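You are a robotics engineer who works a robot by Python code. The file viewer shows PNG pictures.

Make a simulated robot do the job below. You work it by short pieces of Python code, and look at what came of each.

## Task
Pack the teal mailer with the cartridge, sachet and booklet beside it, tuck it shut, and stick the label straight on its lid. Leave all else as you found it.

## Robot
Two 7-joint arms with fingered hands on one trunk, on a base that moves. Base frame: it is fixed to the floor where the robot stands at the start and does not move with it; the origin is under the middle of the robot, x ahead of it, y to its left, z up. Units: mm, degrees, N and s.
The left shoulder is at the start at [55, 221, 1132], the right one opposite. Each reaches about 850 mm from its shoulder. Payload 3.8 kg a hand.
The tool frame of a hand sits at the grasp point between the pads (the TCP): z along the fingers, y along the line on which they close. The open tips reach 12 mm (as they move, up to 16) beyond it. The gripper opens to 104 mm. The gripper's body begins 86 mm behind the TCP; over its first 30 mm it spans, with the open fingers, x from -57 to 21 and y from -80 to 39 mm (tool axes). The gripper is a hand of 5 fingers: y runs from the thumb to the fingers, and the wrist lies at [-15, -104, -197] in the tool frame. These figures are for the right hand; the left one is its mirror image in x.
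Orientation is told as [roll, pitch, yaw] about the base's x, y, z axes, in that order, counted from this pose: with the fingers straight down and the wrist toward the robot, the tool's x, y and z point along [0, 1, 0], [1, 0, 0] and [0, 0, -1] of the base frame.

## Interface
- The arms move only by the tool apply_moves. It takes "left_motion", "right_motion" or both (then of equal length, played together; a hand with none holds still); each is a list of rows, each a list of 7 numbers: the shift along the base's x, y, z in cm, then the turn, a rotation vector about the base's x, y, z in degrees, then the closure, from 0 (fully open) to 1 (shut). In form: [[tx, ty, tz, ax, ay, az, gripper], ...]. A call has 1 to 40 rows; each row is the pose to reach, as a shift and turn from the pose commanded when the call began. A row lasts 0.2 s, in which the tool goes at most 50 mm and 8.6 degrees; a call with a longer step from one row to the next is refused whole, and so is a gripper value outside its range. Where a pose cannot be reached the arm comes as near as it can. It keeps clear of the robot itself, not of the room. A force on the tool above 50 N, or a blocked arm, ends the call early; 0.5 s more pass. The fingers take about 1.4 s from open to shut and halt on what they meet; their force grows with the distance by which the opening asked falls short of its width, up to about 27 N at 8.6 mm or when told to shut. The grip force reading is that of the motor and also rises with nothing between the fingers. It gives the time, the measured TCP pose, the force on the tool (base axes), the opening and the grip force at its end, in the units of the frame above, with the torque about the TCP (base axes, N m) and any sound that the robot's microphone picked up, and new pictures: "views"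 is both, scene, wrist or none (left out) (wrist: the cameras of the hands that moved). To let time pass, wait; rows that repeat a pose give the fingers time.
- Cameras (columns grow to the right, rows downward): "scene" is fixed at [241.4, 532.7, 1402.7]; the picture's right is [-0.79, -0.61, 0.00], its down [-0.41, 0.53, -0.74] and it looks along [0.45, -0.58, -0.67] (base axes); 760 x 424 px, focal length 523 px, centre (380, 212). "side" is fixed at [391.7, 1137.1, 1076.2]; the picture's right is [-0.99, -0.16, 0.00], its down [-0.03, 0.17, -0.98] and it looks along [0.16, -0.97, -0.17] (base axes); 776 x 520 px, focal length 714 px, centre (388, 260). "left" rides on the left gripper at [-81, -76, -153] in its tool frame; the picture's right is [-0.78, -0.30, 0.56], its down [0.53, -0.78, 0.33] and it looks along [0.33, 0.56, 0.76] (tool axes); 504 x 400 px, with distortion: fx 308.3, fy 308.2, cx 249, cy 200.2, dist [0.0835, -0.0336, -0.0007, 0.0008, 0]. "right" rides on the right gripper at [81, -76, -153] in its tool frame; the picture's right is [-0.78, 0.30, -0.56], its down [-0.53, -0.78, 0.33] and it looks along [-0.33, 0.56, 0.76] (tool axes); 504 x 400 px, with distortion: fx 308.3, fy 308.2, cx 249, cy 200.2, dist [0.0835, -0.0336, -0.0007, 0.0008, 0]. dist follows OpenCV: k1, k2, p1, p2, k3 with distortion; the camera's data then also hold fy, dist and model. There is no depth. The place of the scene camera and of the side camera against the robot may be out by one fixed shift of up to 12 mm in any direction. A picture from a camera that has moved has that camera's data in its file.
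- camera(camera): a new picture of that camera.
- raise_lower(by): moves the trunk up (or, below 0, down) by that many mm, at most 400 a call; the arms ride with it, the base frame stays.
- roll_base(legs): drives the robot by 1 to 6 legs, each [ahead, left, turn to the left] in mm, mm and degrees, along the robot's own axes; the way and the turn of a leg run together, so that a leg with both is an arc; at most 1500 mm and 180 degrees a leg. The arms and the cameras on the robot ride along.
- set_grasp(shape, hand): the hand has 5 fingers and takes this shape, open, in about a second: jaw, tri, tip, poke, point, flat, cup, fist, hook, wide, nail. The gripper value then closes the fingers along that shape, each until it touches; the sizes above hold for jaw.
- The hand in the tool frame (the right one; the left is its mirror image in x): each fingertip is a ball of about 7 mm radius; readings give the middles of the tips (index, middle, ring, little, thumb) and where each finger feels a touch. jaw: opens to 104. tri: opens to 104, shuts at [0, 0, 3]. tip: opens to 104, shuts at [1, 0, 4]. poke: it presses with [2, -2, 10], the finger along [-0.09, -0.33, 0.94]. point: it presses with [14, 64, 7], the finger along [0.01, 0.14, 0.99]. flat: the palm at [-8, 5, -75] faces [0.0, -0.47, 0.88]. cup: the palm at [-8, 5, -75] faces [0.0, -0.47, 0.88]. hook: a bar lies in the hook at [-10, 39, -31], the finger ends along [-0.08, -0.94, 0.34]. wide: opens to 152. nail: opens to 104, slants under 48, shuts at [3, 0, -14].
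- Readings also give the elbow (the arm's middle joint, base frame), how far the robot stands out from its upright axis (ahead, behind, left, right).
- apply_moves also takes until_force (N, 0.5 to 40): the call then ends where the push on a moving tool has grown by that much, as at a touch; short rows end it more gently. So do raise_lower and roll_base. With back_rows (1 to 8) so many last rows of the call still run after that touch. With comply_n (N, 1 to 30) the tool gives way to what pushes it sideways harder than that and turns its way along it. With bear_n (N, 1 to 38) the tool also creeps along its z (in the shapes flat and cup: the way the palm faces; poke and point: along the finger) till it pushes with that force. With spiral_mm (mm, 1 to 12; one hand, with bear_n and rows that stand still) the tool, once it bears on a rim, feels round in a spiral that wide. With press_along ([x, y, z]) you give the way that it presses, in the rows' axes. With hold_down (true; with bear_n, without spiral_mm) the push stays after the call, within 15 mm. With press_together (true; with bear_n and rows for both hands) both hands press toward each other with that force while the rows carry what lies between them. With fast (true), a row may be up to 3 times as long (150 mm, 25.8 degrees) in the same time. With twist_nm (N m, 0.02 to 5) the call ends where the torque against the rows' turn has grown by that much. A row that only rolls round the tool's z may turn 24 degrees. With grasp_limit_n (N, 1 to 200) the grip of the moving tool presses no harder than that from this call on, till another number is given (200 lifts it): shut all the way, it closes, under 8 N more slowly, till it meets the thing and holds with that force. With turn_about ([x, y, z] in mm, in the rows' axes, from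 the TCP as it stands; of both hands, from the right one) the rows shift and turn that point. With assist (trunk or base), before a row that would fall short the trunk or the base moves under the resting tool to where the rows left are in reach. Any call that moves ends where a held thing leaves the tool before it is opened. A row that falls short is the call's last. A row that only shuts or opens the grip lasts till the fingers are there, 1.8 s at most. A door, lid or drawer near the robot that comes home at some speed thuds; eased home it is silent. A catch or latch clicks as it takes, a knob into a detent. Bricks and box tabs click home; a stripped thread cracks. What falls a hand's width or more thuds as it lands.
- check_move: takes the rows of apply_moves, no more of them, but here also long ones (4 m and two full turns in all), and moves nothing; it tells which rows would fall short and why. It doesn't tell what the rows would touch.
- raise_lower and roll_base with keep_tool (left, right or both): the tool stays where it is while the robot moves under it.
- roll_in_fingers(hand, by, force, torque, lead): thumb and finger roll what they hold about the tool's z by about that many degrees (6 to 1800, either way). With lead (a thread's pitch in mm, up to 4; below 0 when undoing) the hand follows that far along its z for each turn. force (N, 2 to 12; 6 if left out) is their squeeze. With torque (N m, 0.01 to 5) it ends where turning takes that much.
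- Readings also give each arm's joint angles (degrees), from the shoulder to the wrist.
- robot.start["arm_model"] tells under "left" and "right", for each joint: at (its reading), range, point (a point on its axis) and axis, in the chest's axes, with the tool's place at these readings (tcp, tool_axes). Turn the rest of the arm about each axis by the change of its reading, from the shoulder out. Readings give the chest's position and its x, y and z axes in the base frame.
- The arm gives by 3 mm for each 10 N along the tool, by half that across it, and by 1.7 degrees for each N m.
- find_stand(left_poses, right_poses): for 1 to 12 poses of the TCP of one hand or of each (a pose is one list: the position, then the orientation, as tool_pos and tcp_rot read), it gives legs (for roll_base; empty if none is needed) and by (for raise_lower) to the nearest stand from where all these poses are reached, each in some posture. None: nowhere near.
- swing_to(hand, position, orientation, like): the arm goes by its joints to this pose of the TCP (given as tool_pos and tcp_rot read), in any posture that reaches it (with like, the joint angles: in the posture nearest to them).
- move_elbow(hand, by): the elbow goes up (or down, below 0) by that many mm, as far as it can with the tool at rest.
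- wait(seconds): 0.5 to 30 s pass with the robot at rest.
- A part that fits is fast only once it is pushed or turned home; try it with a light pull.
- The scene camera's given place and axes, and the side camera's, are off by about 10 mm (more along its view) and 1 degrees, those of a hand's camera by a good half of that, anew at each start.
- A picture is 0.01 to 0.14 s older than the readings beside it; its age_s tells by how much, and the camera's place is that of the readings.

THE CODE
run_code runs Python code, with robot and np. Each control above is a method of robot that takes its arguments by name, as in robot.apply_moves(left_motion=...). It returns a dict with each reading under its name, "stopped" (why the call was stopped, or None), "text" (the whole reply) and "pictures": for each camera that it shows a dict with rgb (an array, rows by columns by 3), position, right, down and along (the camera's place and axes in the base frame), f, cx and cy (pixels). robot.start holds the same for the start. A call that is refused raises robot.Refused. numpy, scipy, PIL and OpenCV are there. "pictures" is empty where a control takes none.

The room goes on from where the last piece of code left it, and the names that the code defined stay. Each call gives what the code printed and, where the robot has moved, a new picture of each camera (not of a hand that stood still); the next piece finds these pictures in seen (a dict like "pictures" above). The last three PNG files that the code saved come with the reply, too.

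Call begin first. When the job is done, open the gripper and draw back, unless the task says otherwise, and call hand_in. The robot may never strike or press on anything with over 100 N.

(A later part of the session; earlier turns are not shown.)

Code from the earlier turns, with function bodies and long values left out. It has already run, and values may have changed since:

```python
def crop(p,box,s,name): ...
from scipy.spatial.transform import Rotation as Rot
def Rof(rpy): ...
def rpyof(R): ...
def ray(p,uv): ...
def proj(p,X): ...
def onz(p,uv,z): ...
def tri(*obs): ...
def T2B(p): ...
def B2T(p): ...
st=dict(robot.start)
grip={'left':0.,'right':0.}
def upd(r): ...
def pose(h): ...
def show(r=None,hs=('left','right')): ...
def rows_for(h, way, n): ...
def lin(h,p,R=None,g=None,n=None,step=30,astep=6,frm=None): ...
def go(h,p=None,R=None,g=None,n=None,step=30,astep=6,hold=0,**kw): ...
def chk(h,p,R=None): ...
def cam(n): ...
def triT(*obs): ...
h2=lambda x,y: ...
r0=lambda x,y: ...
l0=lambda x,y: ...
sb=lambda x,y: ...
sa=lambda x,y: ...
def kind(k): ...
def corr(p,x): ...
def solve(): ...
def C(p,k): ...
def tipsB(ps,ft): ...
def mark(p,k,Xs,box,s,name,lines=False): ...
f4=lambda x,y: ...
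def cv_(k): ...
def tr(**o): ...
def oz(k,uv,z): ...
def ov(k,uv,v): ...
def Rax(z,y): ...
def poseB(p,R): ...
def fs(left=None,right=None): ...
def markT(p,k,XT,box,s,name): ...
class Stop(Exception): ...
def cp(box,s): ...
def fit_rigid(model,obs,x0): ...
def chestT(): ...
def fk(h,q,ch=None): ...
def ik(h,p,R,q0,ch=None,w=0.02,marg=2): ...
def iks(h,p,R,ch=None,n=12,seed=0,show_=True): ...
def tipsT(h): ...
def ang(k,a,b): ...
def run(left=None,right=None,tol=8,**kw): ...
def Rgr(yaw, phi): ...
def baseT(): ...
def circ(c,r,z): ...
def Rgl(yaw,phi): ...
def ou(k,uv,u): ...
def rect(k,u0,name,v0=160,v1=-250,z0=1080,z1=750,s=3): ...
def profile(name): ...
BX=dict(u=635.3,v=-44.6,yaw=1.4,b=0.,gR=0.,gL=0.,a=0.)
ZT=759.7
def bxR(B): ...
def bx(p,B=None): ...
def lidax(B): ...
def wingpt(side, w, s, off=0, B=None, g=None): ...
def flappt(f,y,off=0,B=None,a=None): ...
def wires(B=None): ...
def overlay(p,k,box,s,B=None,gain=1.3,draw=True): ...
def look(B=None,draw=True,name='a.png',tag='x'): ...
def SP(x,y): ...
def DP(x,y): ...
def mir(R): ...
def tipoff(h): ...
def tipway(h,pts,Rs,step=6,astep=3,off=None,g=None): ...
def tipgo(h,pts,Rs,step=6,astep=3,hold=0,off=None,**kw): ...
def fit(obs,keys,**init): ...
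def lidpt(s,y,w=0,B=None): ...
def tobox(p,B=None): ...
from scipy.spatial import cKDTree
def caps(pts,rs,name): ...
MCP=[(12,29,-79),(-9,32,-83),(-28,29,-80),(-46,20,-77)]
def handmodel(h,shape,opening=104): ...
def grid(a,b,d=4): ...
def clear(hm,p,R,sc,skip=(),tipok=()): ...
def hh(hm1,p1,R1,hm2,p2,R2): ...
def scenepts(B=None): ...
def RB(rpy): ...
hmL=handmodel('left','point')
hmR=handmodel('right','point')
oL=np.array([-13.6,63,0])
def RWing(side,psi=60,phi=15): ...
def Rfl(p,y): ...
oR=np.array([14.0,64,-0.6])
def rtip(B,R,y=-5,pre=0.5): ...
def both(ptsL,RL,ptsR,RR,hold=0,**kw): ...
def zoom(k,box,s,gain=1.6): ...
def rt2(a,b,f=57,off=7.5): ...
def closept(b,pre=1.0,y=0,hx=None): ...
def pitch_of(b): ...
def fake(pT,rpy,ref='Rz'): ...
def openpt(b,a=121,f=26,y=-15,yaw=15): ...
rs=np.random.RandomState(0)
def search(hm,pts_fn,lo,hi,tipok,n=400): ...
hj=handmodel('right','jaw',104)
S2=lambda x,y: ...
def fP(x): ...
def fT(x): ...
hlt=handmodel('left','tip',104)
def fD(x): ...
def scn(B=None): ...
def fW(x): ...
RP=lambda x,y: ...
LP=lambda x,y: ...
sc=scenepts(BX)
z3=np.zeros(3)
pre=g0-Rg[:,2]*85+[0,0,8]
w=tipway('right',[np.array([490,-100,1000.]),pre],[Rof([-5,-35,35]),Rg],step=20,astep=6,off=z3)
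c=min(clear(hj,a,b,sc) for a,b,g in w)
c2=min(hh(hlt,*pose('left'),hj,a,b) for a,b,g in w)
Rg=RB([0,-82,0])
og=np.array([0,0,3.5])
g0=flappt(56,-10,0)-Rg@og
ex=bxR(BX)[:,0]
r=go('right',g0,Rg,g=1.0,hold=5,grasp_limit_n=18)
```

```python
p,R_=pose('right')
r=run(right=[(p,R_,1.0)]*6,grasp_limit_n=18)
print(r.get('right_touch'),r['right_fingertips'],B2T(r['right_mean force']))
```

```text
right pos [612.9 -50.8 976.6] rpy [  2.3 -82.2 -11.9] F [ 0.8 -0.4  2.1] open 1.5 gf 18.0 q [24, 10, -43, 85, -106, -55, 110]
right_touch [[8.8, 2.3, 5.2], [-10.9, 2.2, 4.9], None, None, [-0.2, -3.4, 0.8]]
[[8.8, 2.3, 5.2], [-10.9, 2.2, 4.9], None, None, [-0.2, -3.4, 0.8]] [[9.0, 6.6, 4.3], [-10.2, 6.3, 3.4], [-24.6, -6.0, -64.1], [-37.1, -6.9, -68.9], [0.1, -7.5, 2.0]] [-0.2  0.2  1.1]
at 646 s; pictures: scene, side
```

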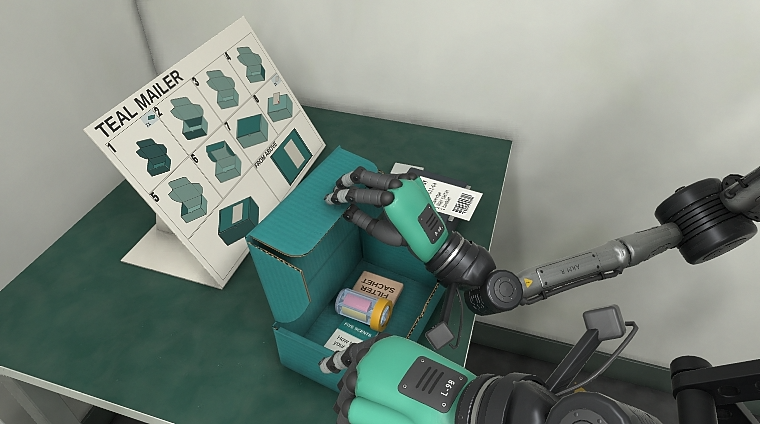

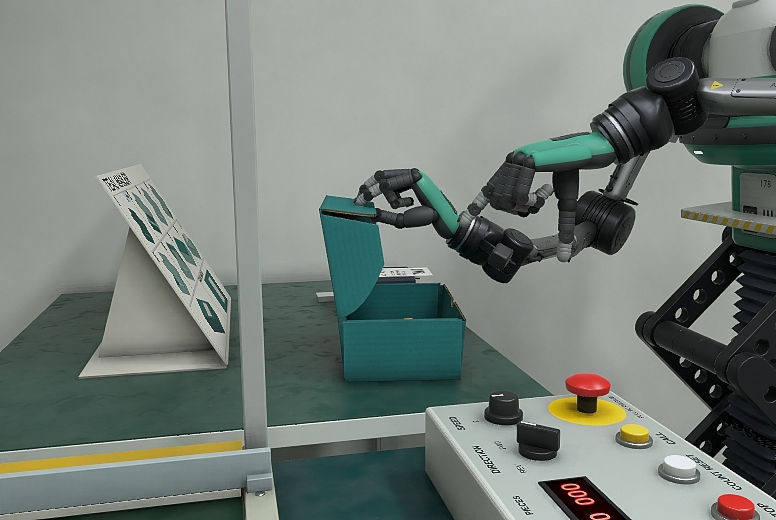

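```python
Bs0=dict(BX,b=-8.3,a=105); p,R_=pose('right'); d0=(p+R_@og)-flappt(56,-10,0,Bs0); print(d0)
def ub(a,b,lead=0):
    B=dict(BX,a=a,b=b); R=RB([0,-82+(97-(a+b))+lead,0]); return flappt(56,-10,0,B)+d0-R@og,R,1.0
def ubway(a0,b0,a1,b1,l0=0,l1=0,n=12): return [ub(a0+(a1-a0)*t,b0+(b1-b0)*t,l0+(l1-l0)*t) for t in np.linspace(0,1,n+1)[1:]]
w=ubway(105,-8.3,75,-14,0,3,12)
r=run(right=w+[w[-1]]*4); print(B2T(r['right_mean force']),B2T(r['right_torque']),r['right_fingertips'])
look(dict(BX,a=75,b=-14))
```

```text
[3.6 0.2 0.7]
right pos [ 634.8  -54.9 1009.2] rpy [ -0.2 -42.8  -8.9] F [-0.8  0.5 -2.2] open 0.5 gf 18.0 q [38, 12, -40, 102, -31, -67, 54]
right_touch [[7.7, 0.9, 5.3], [-8.9, 1.1, 4.2], None, None, [-0.9, -2.7, 1.1]]
[-0.1  0.3 -0.2] [ 0.  -0.1  0. ] [[8.9, 4.8, 3.8], [-10.0, 5.8, 2.0], [-25.0, -4.1, -66.3], [-36.8, -5.0, -70.2], [-2.1, -7.4, 1.6]]
at 649 s; pictures: scene, right, side, a.png
```

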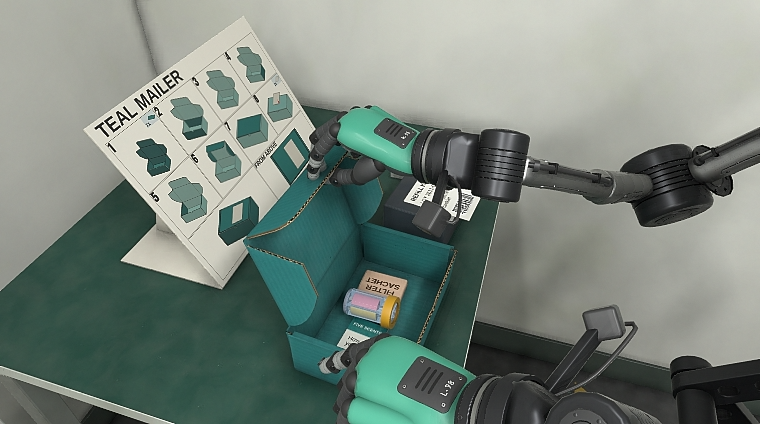

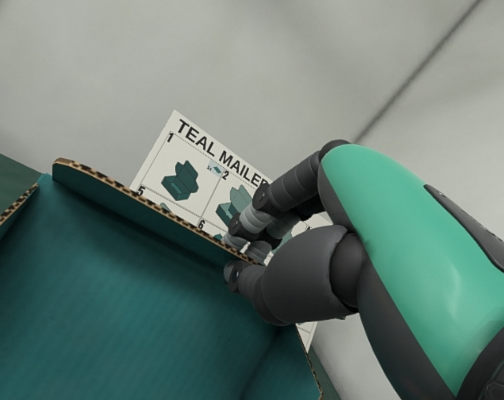

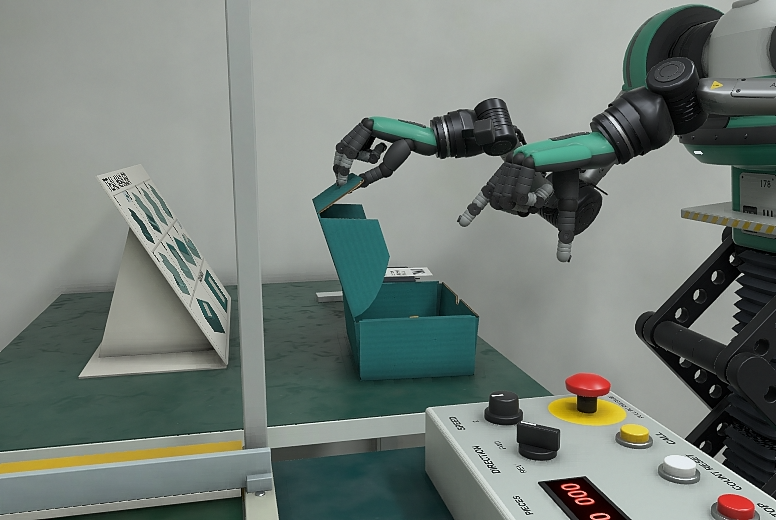

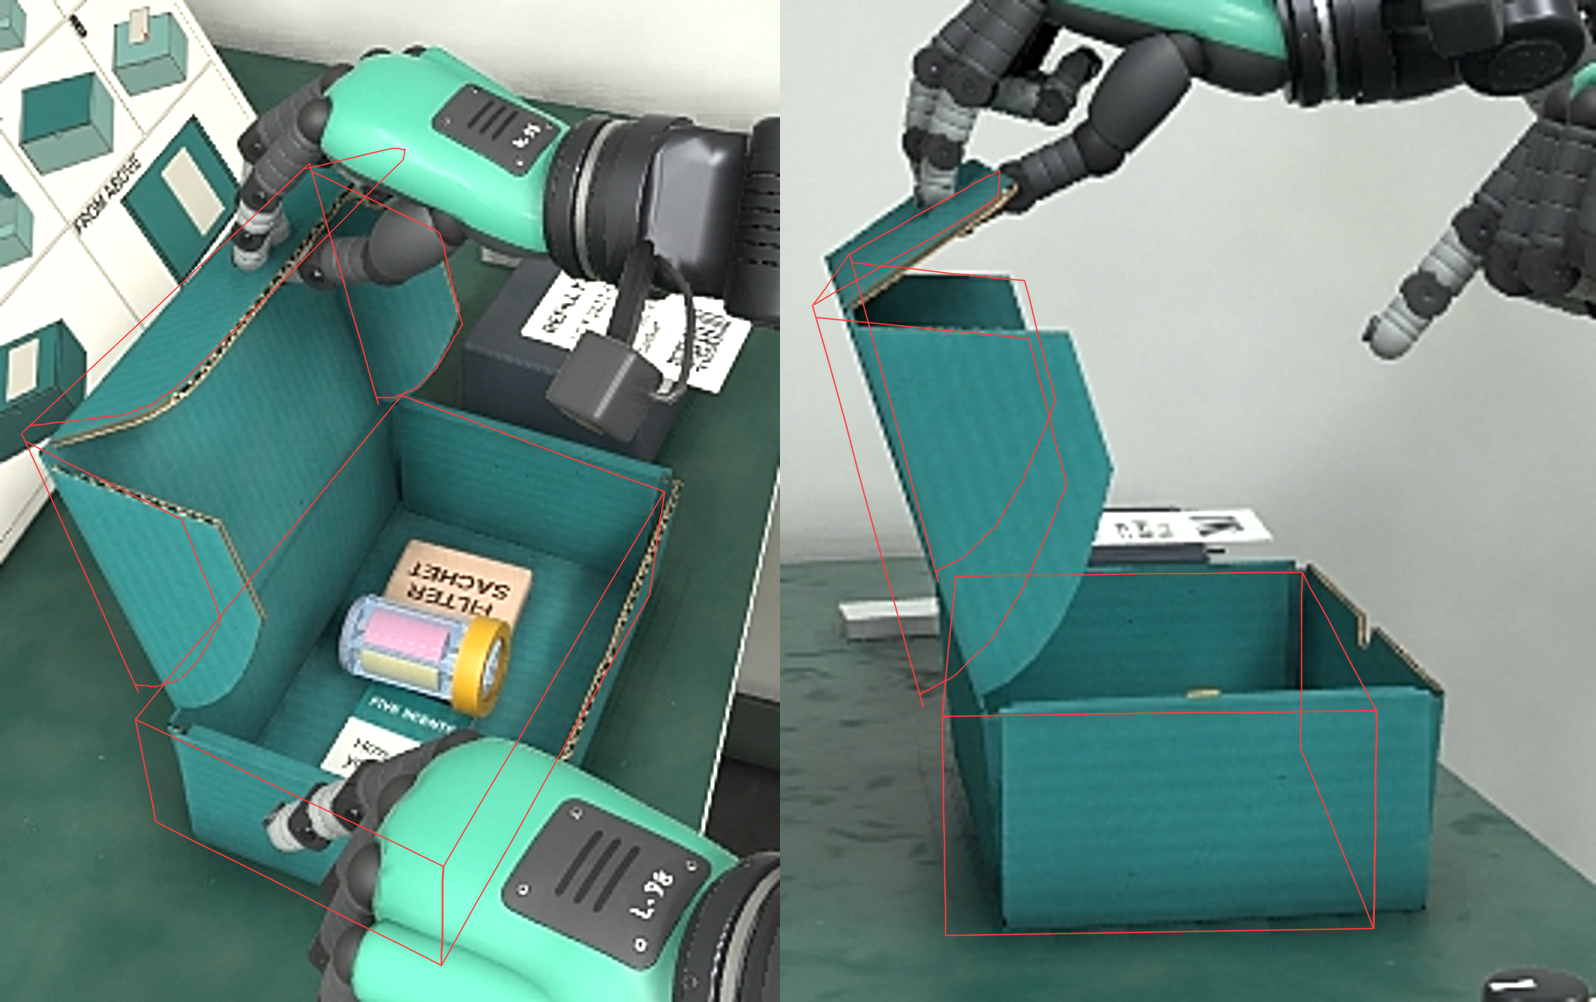

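```python
obs=[('Sx','FRt',SP(672,470)),('Sx','BLt',SP(178,730)),('Sx','BLb',SP(195,840)),('Sx','cL',SP(42,452)),('Sx','wLt',SP(222,520)),('Sx','wLl',SP(264,615)),
('Dx','BLt',DP(1005,712)),('Dx','BLb',DP(1005,928)),('Dx','wLt',DP(1068,335)),('Dx','wLl',DP(1113,468)),('Dx','cL',DP(843,310)),('Dx','cR',DP(828,258)),('Dx','wRt',DP(1010,277))]
fit(obs,['u','v','yaw','b','hx'],b=-19,a=76,yaw=-4)
p,R_=pose('right'); q=tobox(p+R_@og); cr=tobox(lidpt(145,0)); dv=q-cr; print(q,cr,np.hypot(dv[0],dv[2]),np.degrees(np.arctan2(-dv[0],dv[2])))
```

```text
{'u': 631.6, 'v': -46.0, 'yaw': -3.7, 'b': -17.7, 'gR': 93.9, 'gL': 90.4, 'a': 76, 'hx': 5.4} res [0.4 1.4 1.2 1.9 1.9 1.  0.4 1.  1.6 0.7 2.  0.8 1. ]
[   6.1   -8.8 1006.6] [ 49.4   0.  976.7] 52.62033827333305 55.37371155521186
at 649 s; pictures: none, as the robot has not moved
```

```python
p0,R0_=pose('right'); ey=bxR(BX)[:,1]; Y0=q[1]
def ub2(a,b,lead,f=52.6,dz=0):
    B=dict(BX,a=a,b=b); R=Rot.from_rotvec(ey*((55.4-(a+b))+lead),degrees=True).as_matrix()@R0_
    return flappt(f,Y0,0,B)+[0,0,dz]-R@og,R,1.0
print(ub2(73.1,-17.7,0)[0]-p0)
w=[ub2(73.1-28*t,-17.7+4*t,6*min(1,2*t),dz=-2.5*min(1,3*t)) for t in np.linspace(0,1,15)[1:]]
print(rpyof(w[-1][1]),w[-1][0],robot.check_move(right_motion=rows_for('right',w,len(w)))['text'][:100])
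r=run(right=w[:7]+[w[6]]*3); print(B2T(r['right_mean force']),B2T(r['right_torque']))
look(dict(BX,a=59,b=-15.7))
```

```text
[ 0.1  0.  -0.1]
[ -2.8 -12.9  -7.6] [ 642.6  -55.4 1025.2] every row is in reach
right fingertips at the last pose, as now bent (base frame): [[624.0, 183.0, 1
right pos [ 638.4  -55.9 1016.9] rpy [ -1.7 -25.1  -8. ] F [ 2.1 -0.9  2.8] open 0.5 gf 18.1 q [52, 13, -42, 97, -7, -82, 47]
right_touch [[7.8, 1.8, 4.8], [-4.5, 2.9, 8.8], None, None, [-1.4, -4.4, -1.7]]
[ 0.8 -1.3  3. ] [ 0.  -0.2 -0. ]
at 651 s; pictures: scene, right, side, a.png
```

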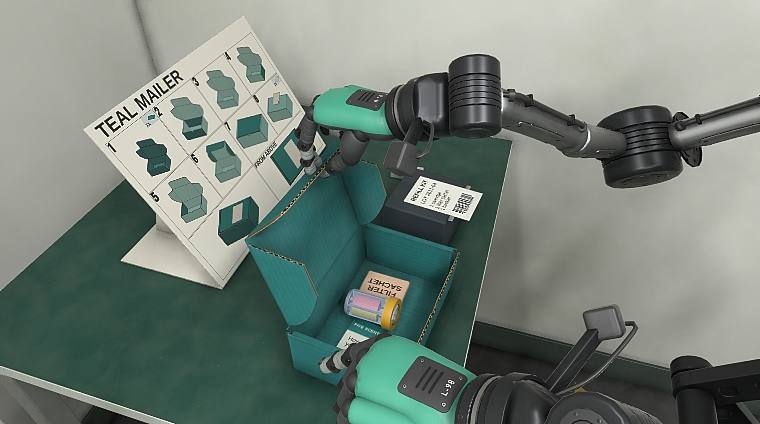

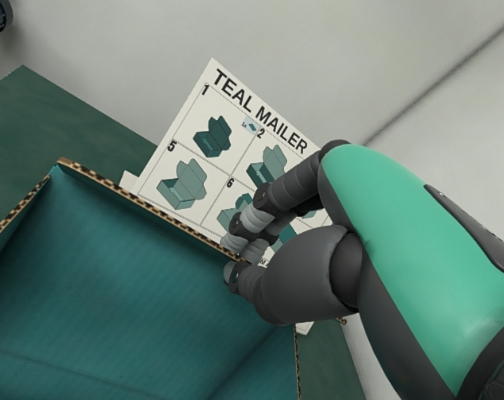

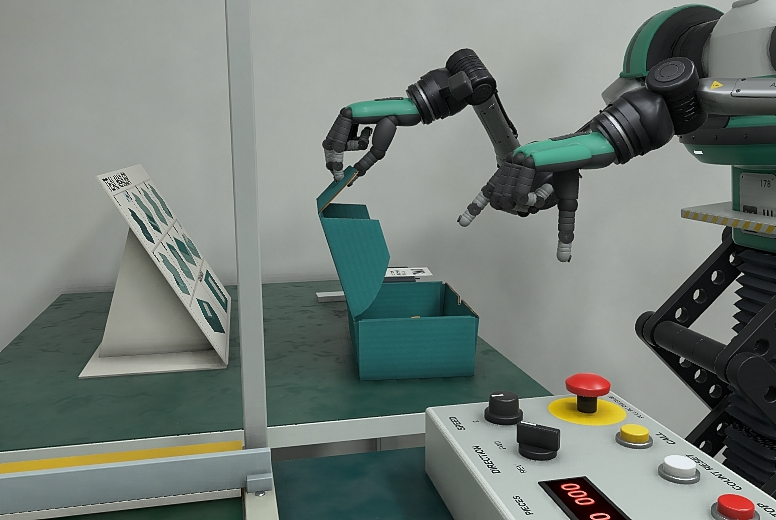

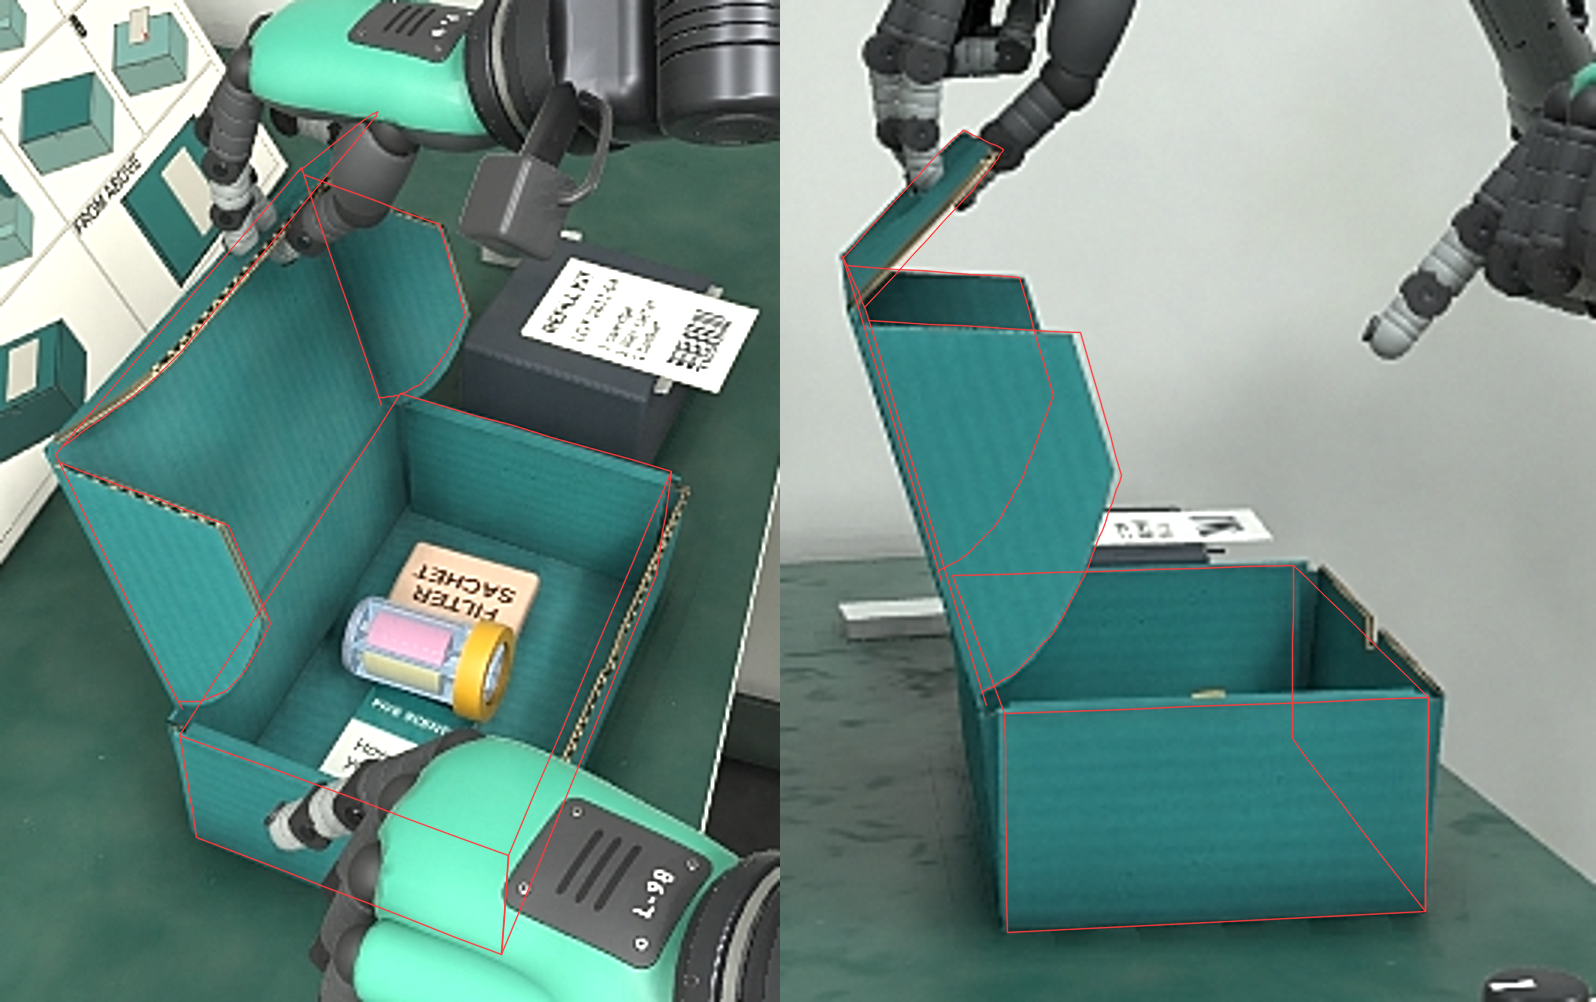

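```python
w=[ub2(59-16*t,-15.7+1.5*t,4,dz=-0.5) for t in np.linspace(0,1,9)[1:]]
r=run(right=w+[w[-1]]*4); print(B2T(r['right_mean force']),B2T(r['right_torque']))
look(dict(BX,a=43,b=-14.2),name='b.png')
w=[ub2(43+20*t,-14.2+5*t,4-14*t,dz=0) for t in np.linspace(0,1,10)[1:]]
r=run(right=w+[w[-1]]*3); print(B2T(r['right_mean force']),B2T(r['right_torque']))
p,R_=pose('right')
r=run(right=[(p,R_,0.6)]*4); grip['right']=0.6
look(dict(BX,a=63,b=-9))
```

```text
right pos [ 645.8  -54.4 1028.5] rpy [ -3.1 -12.1  -7.6] F [ 0.2 -1.5  1.1] open 0.5 gf 18.0 q [64, 11, -43, 86, 9, -90, 44]
right_touch [[8.3, 0.8, 4.4], [-4.5, 1.5, 7.4], None, None, [0.0, -3.1, 0.6]]
[ 0.3 -1.1  1.3] [ 0.  -0.1  0. ]
right pos [ 614.3  -53.9 1014.5] rpy [  1.1 -51.1  -9.8] F [-1.  -2.1  0.7] open 0.0 gf 17.9 q [45, 24, -56, 107, -35, -72, 73]
right_touch [[9.0, 0.9, 4.1], [-6.2, 0.2, 2.9], None, None, [0.7, -2.1, 2.2]]
[-0.2 -0.3  0.8] [-0. -0.  0.]
right pos [ 614.5  -52.9 1013. ] rpy [  1.3 -51.   -9.9] F [-0.8  1.   0.4] open 42.2 gf 0.1 q [45, 24, -56, 107, -35, -72, 73]
at 659 s; pictures: scene, right, side, b.png, a.png
```

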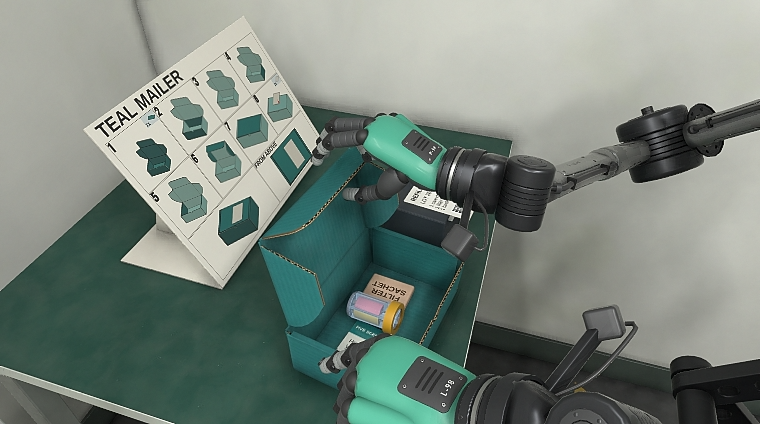

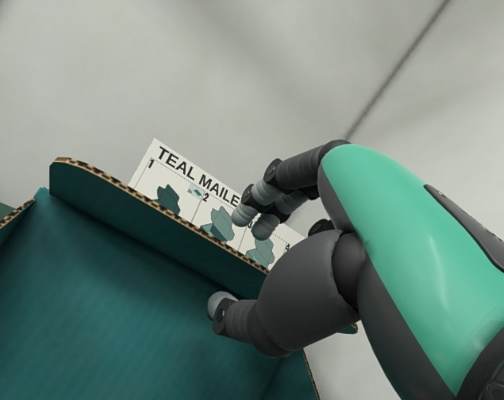

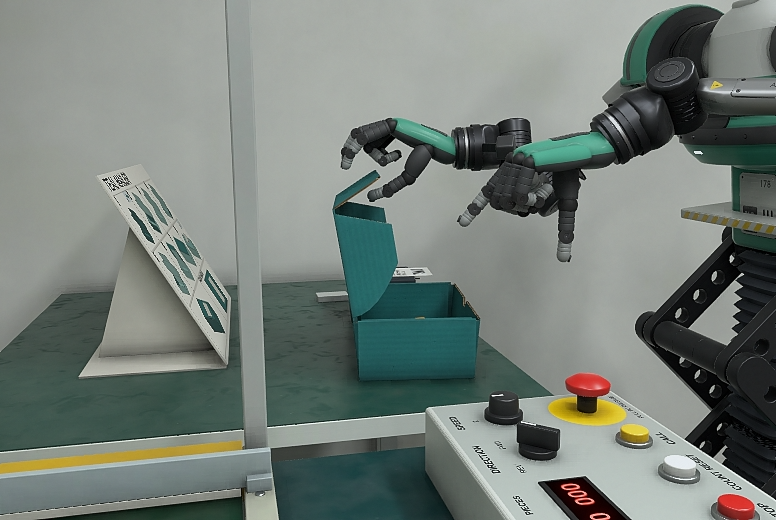

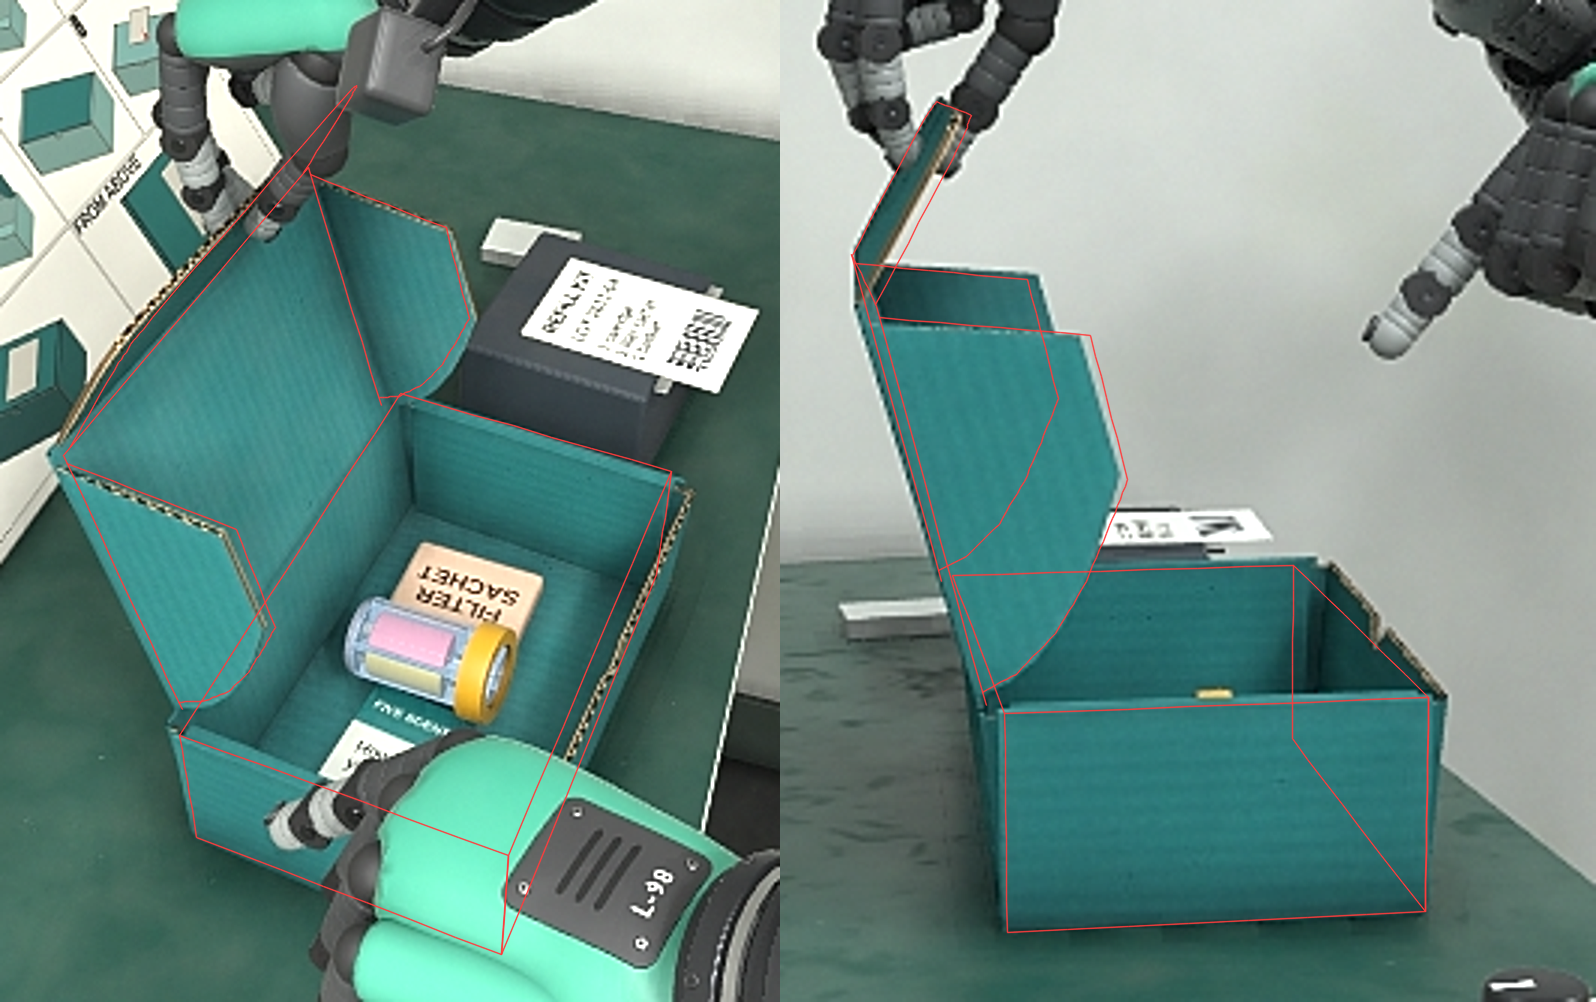

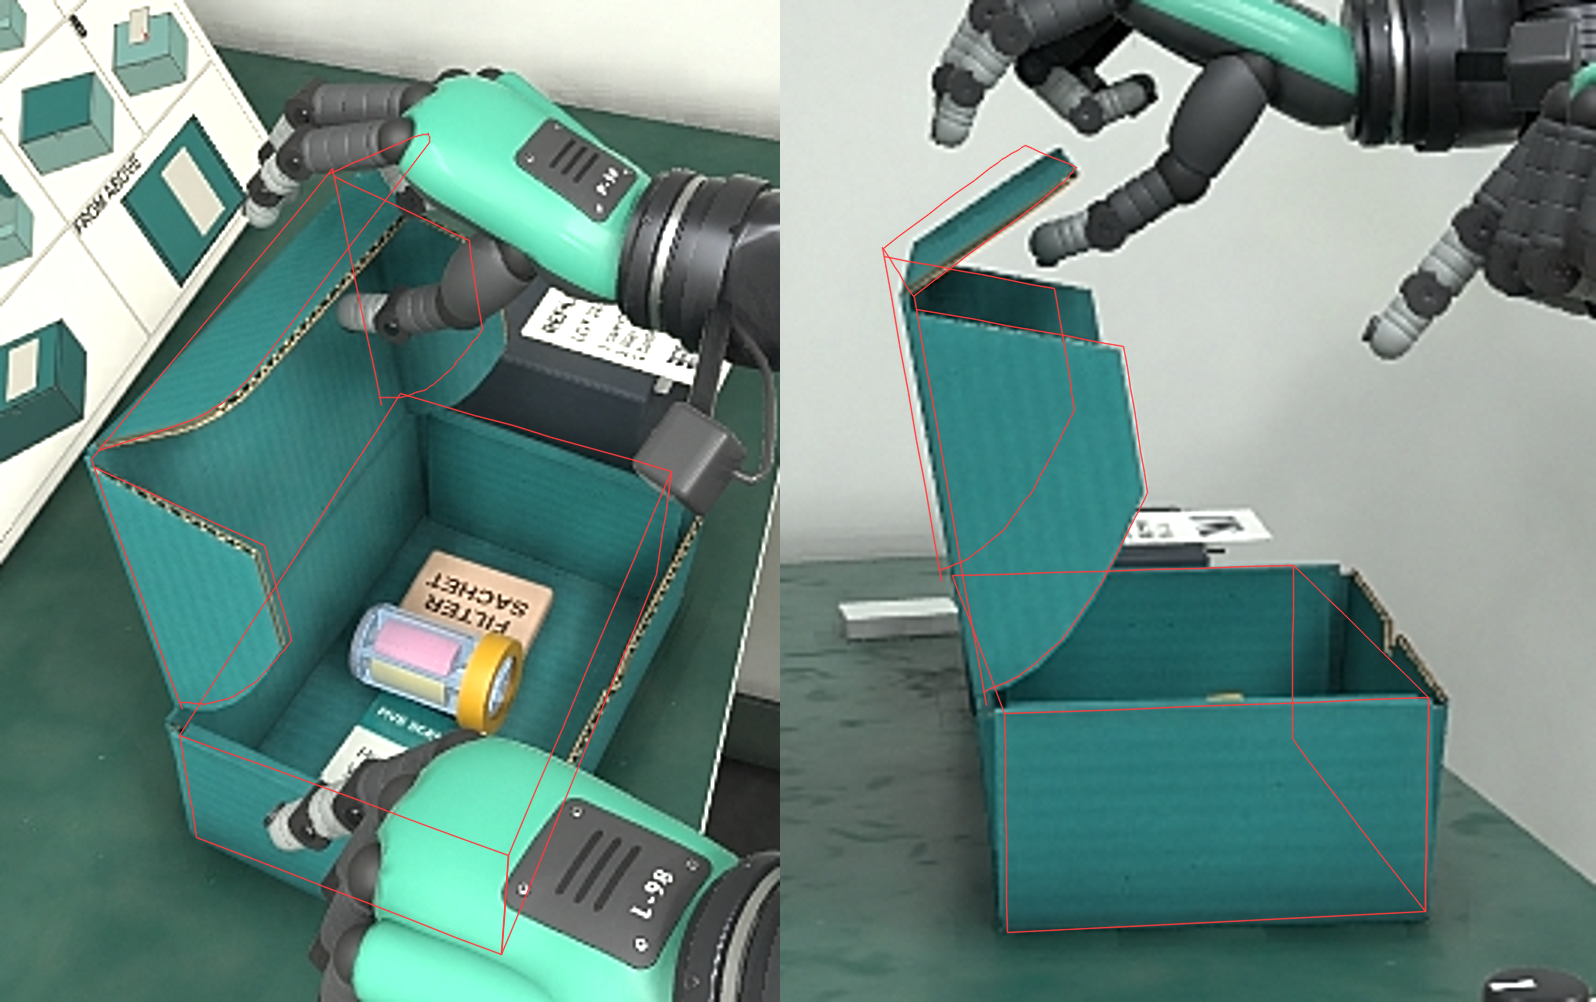

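```python
p,R_=pose('right')
go('right',p-R_[:,2]*45,R_,step=10)
go('right',[520,-110,1060],Rof([0,-55,0]),step=20)
upd(robot.set_grasp(shape='point',hand='right')); grip['right']=0
go('left',[540,270,1010],Rof([0,-10,-35]),step=25)
upd(robot.set_grasp(shape='point',hand='left')); grip['left']=0
print(st['stands out'],st['left_elbow'])
look(dict(BX,a=62,b=-8,u=625,yaw=-7.5))
```

```text
right pos [ 579.9  -49.6 1042.5] rpy [  1.3 -51.   -9.9] F [ 0.4  1.1 -0.4] open 42.2 gf 0.1 q [45, 25, -56, 115, -34, -78, 68]
right pos [ 519.6 -111.2 1060.5] rpy [ -0.1 -55.    0.1] F [ 0.9 -0.2  0.1] open 42.2 gf 0.2 q [36, 49, -51, 136, -29, -69, 73]
left pos [ 542.   268.7 1010.5] rpy [ -0.5 -10.3 -34.8] F [ 0.5 -1.3  0.1] open 98.3 gf 0.0 q [57, 70, -45, 107, 84, -54, -5]
[597.0, 354.0, 563.0, 493.0] [-45.2, 519.5, 1128.5]
at 667 s; pictures: scene, right, left, side, a.png
```

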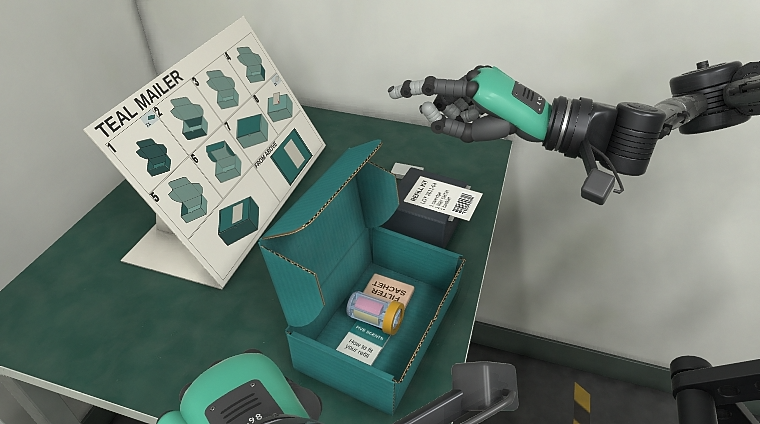

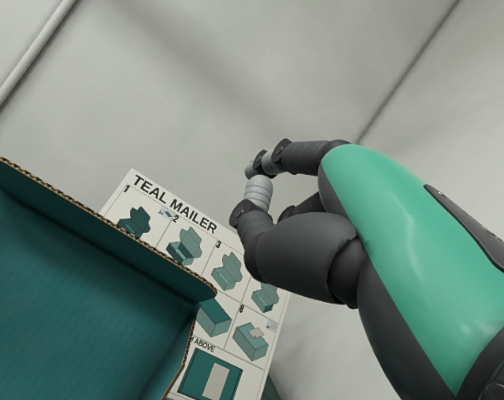

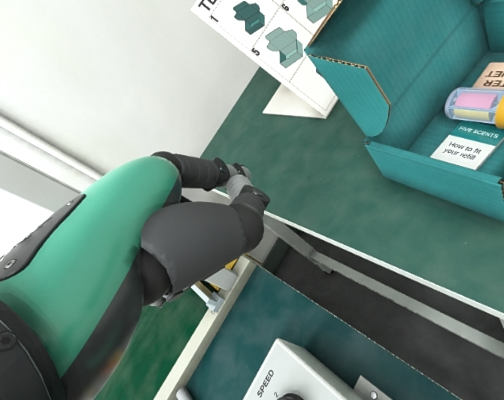

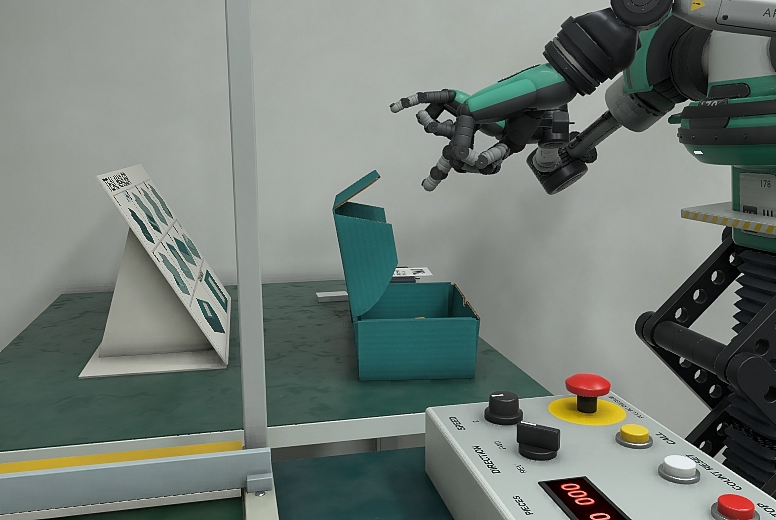

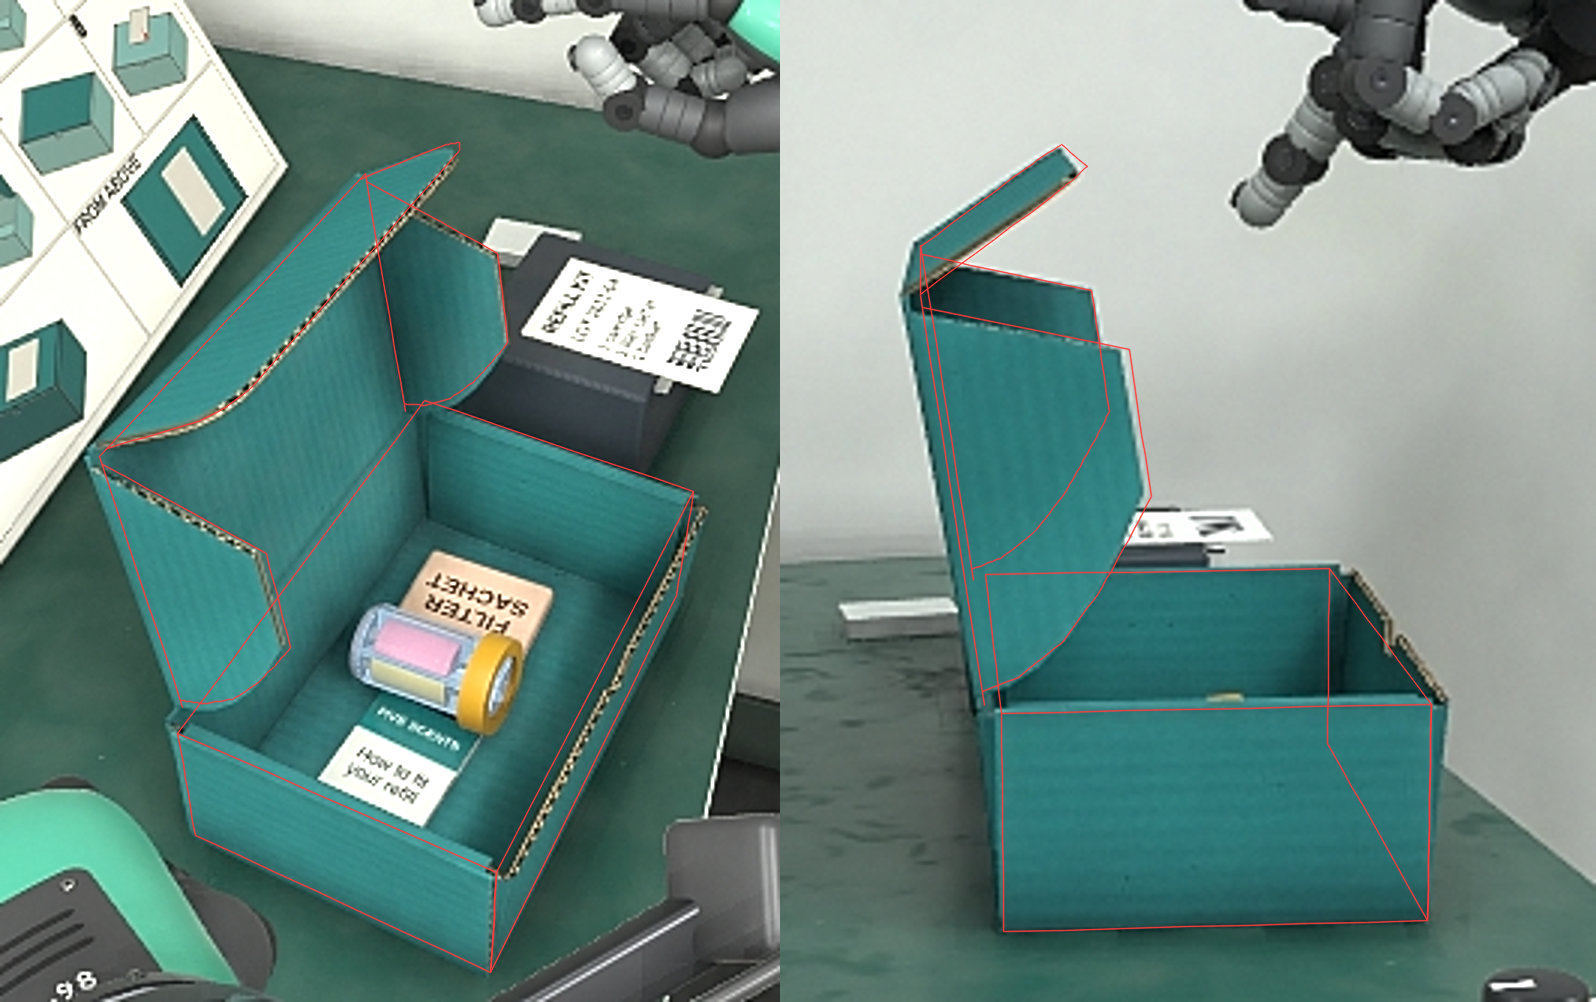

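```python
obs=[('Sx','FRt',SP(695,493)),('Sx','FLt',SP(494,872)),('Sx','FLb',SP(491,971)),('Sx','BLt',SP(177,733)),('Sx','BLb',SP(194,836)),('Sx','cL',SP(91,452)),('Sx','cR',SP(362,176)),('Sx','wLt',SP(260,553)),('Sx','wLl',SP(284,645)),('Sx','wRt',SP(497,255)),('Sx','wRl',SP(506,342)),
('Dx','BLt',DP(1001,712)),('Dx','BLb',DP(1003,930)),('Dx','FLb',DP(1428,920)),('Dx','wLt',DP(1122,350)),('Dx','wLl',DP(1146,497)),('Dx','cL',DP(905,296)),('Dx','cR',DP(915,246)),('Dx','wRt',DP(1091,290))]
fit(obs,['u','v','yaw','b','hx','gL','gR'],b=-8,a=63,u=625,yaw=-7.5)
print('front rim',[tobox(oz('Sx',uv,839)).tolist() for uv in (SP(512,872),SP(703,512))])
def tuckpt(b,a=99,y=0,pre=1.0):
    B=dict(BX,b=b,a=a); f=float(np.interp(b,[0,68],[57,48])); R=Rfl(float(np.interp(b,[0,68],[-58,-52])),8)
    return flappt(f,y,8.5-pre+float(np.interp(b,[20,55],[0,1.5])),B),R,B
scs=[scenepts(dict(BX,b=b,a=99)) for b in (20,45,70,90)]
tab=cKDTree(np.array([[x,y,759.7] for x in grid(430,800,8) for y in grid(-200,185,8)]))
for s_ in scs: s_['table']=tab
RP_=[tuckpt(b,y=10) for b in (20,45,68)]
ch=chestT()
def evs(x,hm=hmL,o=oL):
    R=RB(x[:3]); p=bx([BX['hx']*(x[4]-ZT)/79+8.5,x[3],x[4]])-R@o
    c=min(clear(hm,p,R,s_,tipok=[('walls',['t0']),('lid',['t0'])]) for s_ in scs)
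    c=min(c,min(hh(hm,p,R,hmR,q-Rq@oR,Rq) for q,Rq,B in RP_))
    wrist=p+R@np.array([15,-104,-197.]); d=np.linalg.norm(wrist-[53,232,1165])
    return c,d,p,R
for Ys in (30,50,70):
    lo=np.array([-40,-40,-110,Ys,815.]);hi=np.array([30,35,-10,Ys,829.]); best=None
    for i in range(260):
        x=rs.uniform(lo,hi) if i<130 else np.clip(best[1]+rs.randn(5)*(hi-lo)*0.06,lo,hi)
        c,d,p,R=evs(x); s_=min(c[0],12)-max(0,d-580)*0.5
        if best is None or s_>best[0]: best=(s_,x,c,d,p,R)
    print(Ys,best[1].round(1),best[2],round(best[3])); iks('left',best[4],best[5],n=3)
print(st['left_joint angles'])
```

```text
{'u': 624.0, 'v': -45.6, 'yaw': -7.9, 'b': -8.2, 'gR': 93.8, 'gL': 90.2, 'a': 63, 'hx': 7.4} res [0.2 0.7 1.2 0.1 0.3 1.9 0.6 0.7 0.5 1.2 0.2 0.2 0.3 0.2 0.5 0.5 2.1 0.9 0.5]
front rim [[-155.7, 114.0, 839.0], [-157.9, -107.3, 839.0]]
30 [-22.4 -22.3 -41.4  30.  820.1] (-12.0, 'wingL', 'palm') 580
  q [49, 5, -18, 41, 79, -61, -61] elbow [257. 250. 990.] wrist [576. 215. 915.]
  q [63, 19, -72, 41, -44, 44, 112] elbow [ 282.  301. 1037.] wrist [576. 215. 915.]
50 [-18.5 -19.3 -42.3  50.  819. ] (-9.5, 'wingL', 'th') 572
  q [48, 10, -23, 46, 79, -60, -57] elbow [254. 269. 990.] wrist [575. 226. 932.]
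  q [65, 23, -76, 46, -48, 42, 117] elbow [ 282.  321. 1047.] wrist [575. 226. 932.]
70 [-16.  -12.6 -41.4  70.  827.8] (-6.8, 'wingL', 't4') 561
  q [48, 11, -22, 53, 69, -64, -46] elbow [253. 277. 991.] wrist [578. 229. 969.]
  q [70, 28, -82, 53, -55, 40, 131] elbow [ 286.  341. 1072.] wrist [578. 229. 969.]
[57.2, 70.3, -45.2, 106.9, 84.2, -53.7, -4.6]
at 667 s; pictures: none, as the robot has not moved
```

```python
def hm_poke(h):
    S_=[]
    for x in (10,-8,-25,-42): S_+=caps([(x*.7-5,-55,-120),(x,20,-87)],[16,13],'palm')
    S_+=caps([(-15,-62,-135),(-15,-85,-165)],[38,36],'cuff')+[(np.array([-15,-104,-197.]),48,'wrist')]+caps([(20,-70,-148),(81,-76,-153)],[8,8],'stalk')+[(np.array([81,-76,-153.]),22,'cam')]
    tuck=[[(-9,34,-30),(-9,4,-30),(-9.5,-6,-50)],[(-27,29,-29),(-26,-1,-32),(-25.5,-9,-55)],[(-43,16,-39),(-40,-5,-40),(-38,-10,-60)]]
    Fs=[[(7,26,-35),(4,5,-14),(3,-6,0.5)]]+tuck; th=[(5,-28,-92),(8,-37,-53),(12,-14,-30),(16,9,-39)]
    for i,(m,f) in enumerate(zip(MCP,Fs)): S_+=caps([m,f[0],f[1]],[10,9,8],'f%d'%i)+caps([f[1],f[2]],[7.5,7],'t%d'%i)
    S_+=caps(th[:3],[15,12,9],'th')+caps(th[2:],[8,7.5],'t4')
    P_=np.array([s[0] for s in S_])*([-1,1,1] if h=='left' else 1)
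    return P_,np.array([s[1] for s in S_]),np.array([s[2] for s in S_])
hmK=hm_poke('left'); oK=np.array([-3,-6,.5])
scs_all=scs; 
for nm,hm,o in (('poke',hmK,oK),('point',hmL,oL)):
  for bmin in (0,1):
    scs=scs_all[bmin:]
    for Ys in (40,80):
        lo=np.array([-40,-40,-110,Ys,815.]);hi=np.array([30,35,-10,Ys,829.]); best=None
        for i in range(200):
            x=rs.uniform(lo,hi) if i<100 else np.clip(best[1]+rs.randn(5)*(hi-lo)*0.06,lo,hi)
            c,d,p,R=evs(x,hm,o); s_=min(c[0],12)-max(0,d-590)*0.5
            if best is None or s_>best[0]: best=(s_,x,c,d,p,R)
        print(nm,bmin,Ys,best[1].round(1),best[2],round(best[3]))
scs=scs_all
for yl in (-50,-70,-90):
    for pl in (-15,-30):
        R=RB([0,pl,yl]); p=bx([-75,115,846.2])-R@oL
        print('rim',yl,pl,min(clear(hmL,p,R,s_,tipok=[('walls',['t0']),('lid',['t0']),('wingL',['t0'])]) for s_ in scs),min(hh(hmL,p,R,hmR,q-Rq@oR,Rq) for q,Rq,B in RP_),np.linalg.norm(p+R@np.array([15,-104,-197.])-[53,232,1165]).round())
```

```text
poke 0 40 [-21.7  -4.3 -29.4  40.  829. ] (-11.4, 'lid', 'th') 591
poke 0 80 [-40.  -24.7 -15.7  80.  816.6] (-9.4, 'wingL', 'th') 580
poke 1 40 [ -8.7  10.5 -10.   40.  828.7] (9.0, 'lid', 'th') 590
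poke 1 80 [-12.5   8.4 -16.6  80.  828.8] (8.4, 'lid', 'th') 587
point 0 40 [ -1.6 -11.4 -63.   40.  827.8] (-10.1, 'wingL', 'th') 586
point 0 80 [  2.3  -0.4 -60.8  80.  829. ] (-6.3, 'wingL', 't4') 573
point 1 40 [ -5.6  24.6 -25.7  40.  829. ] (5.3, 'lid', 'f1') 588
point 1 80 [ -6.9  28.9 -16.3  80.  829. ] (7.8, 'lid', 't4') 591
rim -50 -15 (4.9, 'wingL', 'f0') (113.3, 'f0', 't0') 459.0
rim -50 -30 (8.2, 'wingL', 'f0') (113.5, 't0', 't0') 474.0
rim -70 -15 (6.1, 'wingL', 'f0') (113.5, 't0', 't0') 528.0
rim -70 -30 (10.1, 'wingL', 'f0') (113.5, 't0', 't0') 549.0
rim -90 -15 (6.4, 'wingL', 'f0') (113.5, 't0', 't0') 598.0
rim -90 -30 (10.8, 'wingL', 'f0') (113.5, 't0', 't0') 625.0
at 667 s; pictures: none, as the robot has not moved
```

```python
yF=8
def tk(b,a,f,pitch,off=7.5):
    return flappt(f,yF,off,dict(BX,b=b,a=a)),Rfl(pitch,8),dict(BX,b=b,a=a)
seq=[tk(-8.2,63,63,-55,11),tk(-8,64,63,-55,8),tk(-5,75,62,-56),tk(-1,87,60,-57),tk(4,99,58,-58),tk(14,99,57,-57),tk(24,99,56,-56),tk(33,99,55,-55)]
print([clear(hmR,p-R@oR,R,scenepts(B),tipok=[('flap',['t0'])]) for p,R,B in seq])
p,R,B=seq[0]
w=tipway('right',[p+[-15,0,35],p],R,step=15,astep=5,off=oR); sc=scenepts(BX)
c=min(clear(hmR,a,b,sc,tipok=[('flap',['t0'])]) for a,b,g in w); print(c)
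if c[0]>2:
    run(right=w+[w[-1]]*2)
    r=tipgo('right',[s[0] for s in seq[1:5]],[s[1] for s in seq[1:5]],step=4,off=oR,hold=3)
    look(seq[4][2],name='b.png')
    if r.get('right_touch') and r['right_touch'][0] is not None:
        r=tipgo('right',[s[0] for s in seq[5:]],[s[1] for s in seq[5:]],step=4,off=oR,hold=3)
        look(seq[-1][2])
```

```text
[(2.8, 'flap', 'f0'), (1.3, 'flap', 'f0'), (2.9, 'flap', 'f0'), (5.3, 'flap', 'f0'), (8.9, 'flap', 'f0'), (11.6, 'flap', 'f0'), (13.7, 'flap', 'f0'), (15.2, 'flap', 'f0')]
(2.8, 'flap', 'f0')
right pos [570.2 -49.7 973.6] rpy [  0.  -55.4  -0.1] F [-0.1  0.   0.3] open 96.1 gf 0.1 q [37, 33, -60, 114, -45, -63, 81]
right pos [533.  -42.2 922.8] rpy [ -0.1 -57.9   0.1] F [-1.1  0.3  2.2] open 0.0 gf 0.1 q [31, 34, -65, 112, -58, -65, 91]
right_touch [[14.1, 58.9, 5.3], None, None, None, None]
  tip [565.9 -28.7 975.4] meanF [-0.75, 0.28, 1.77] [594.0, 354.0, 563.0, 429.0]
right pos [472.2 -35.2 877.6] rpy [ -0.3 -55.2   0.6] F [-0.1 -0.6  1.4] open 0.0 gf 0.0 q [23, 35, -69, 115, -65, -69, 93]
right_touch [[13.6, 61.7, 5.8], None, None, None, None]
  tip [508.4 -20.8 928.7] meanF [-0.32, -0.12, 1.49] [594.0, 354.0, 563.0, 432.0]
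at 679 s; pictures: scene, right, side, b.png, a.png
```

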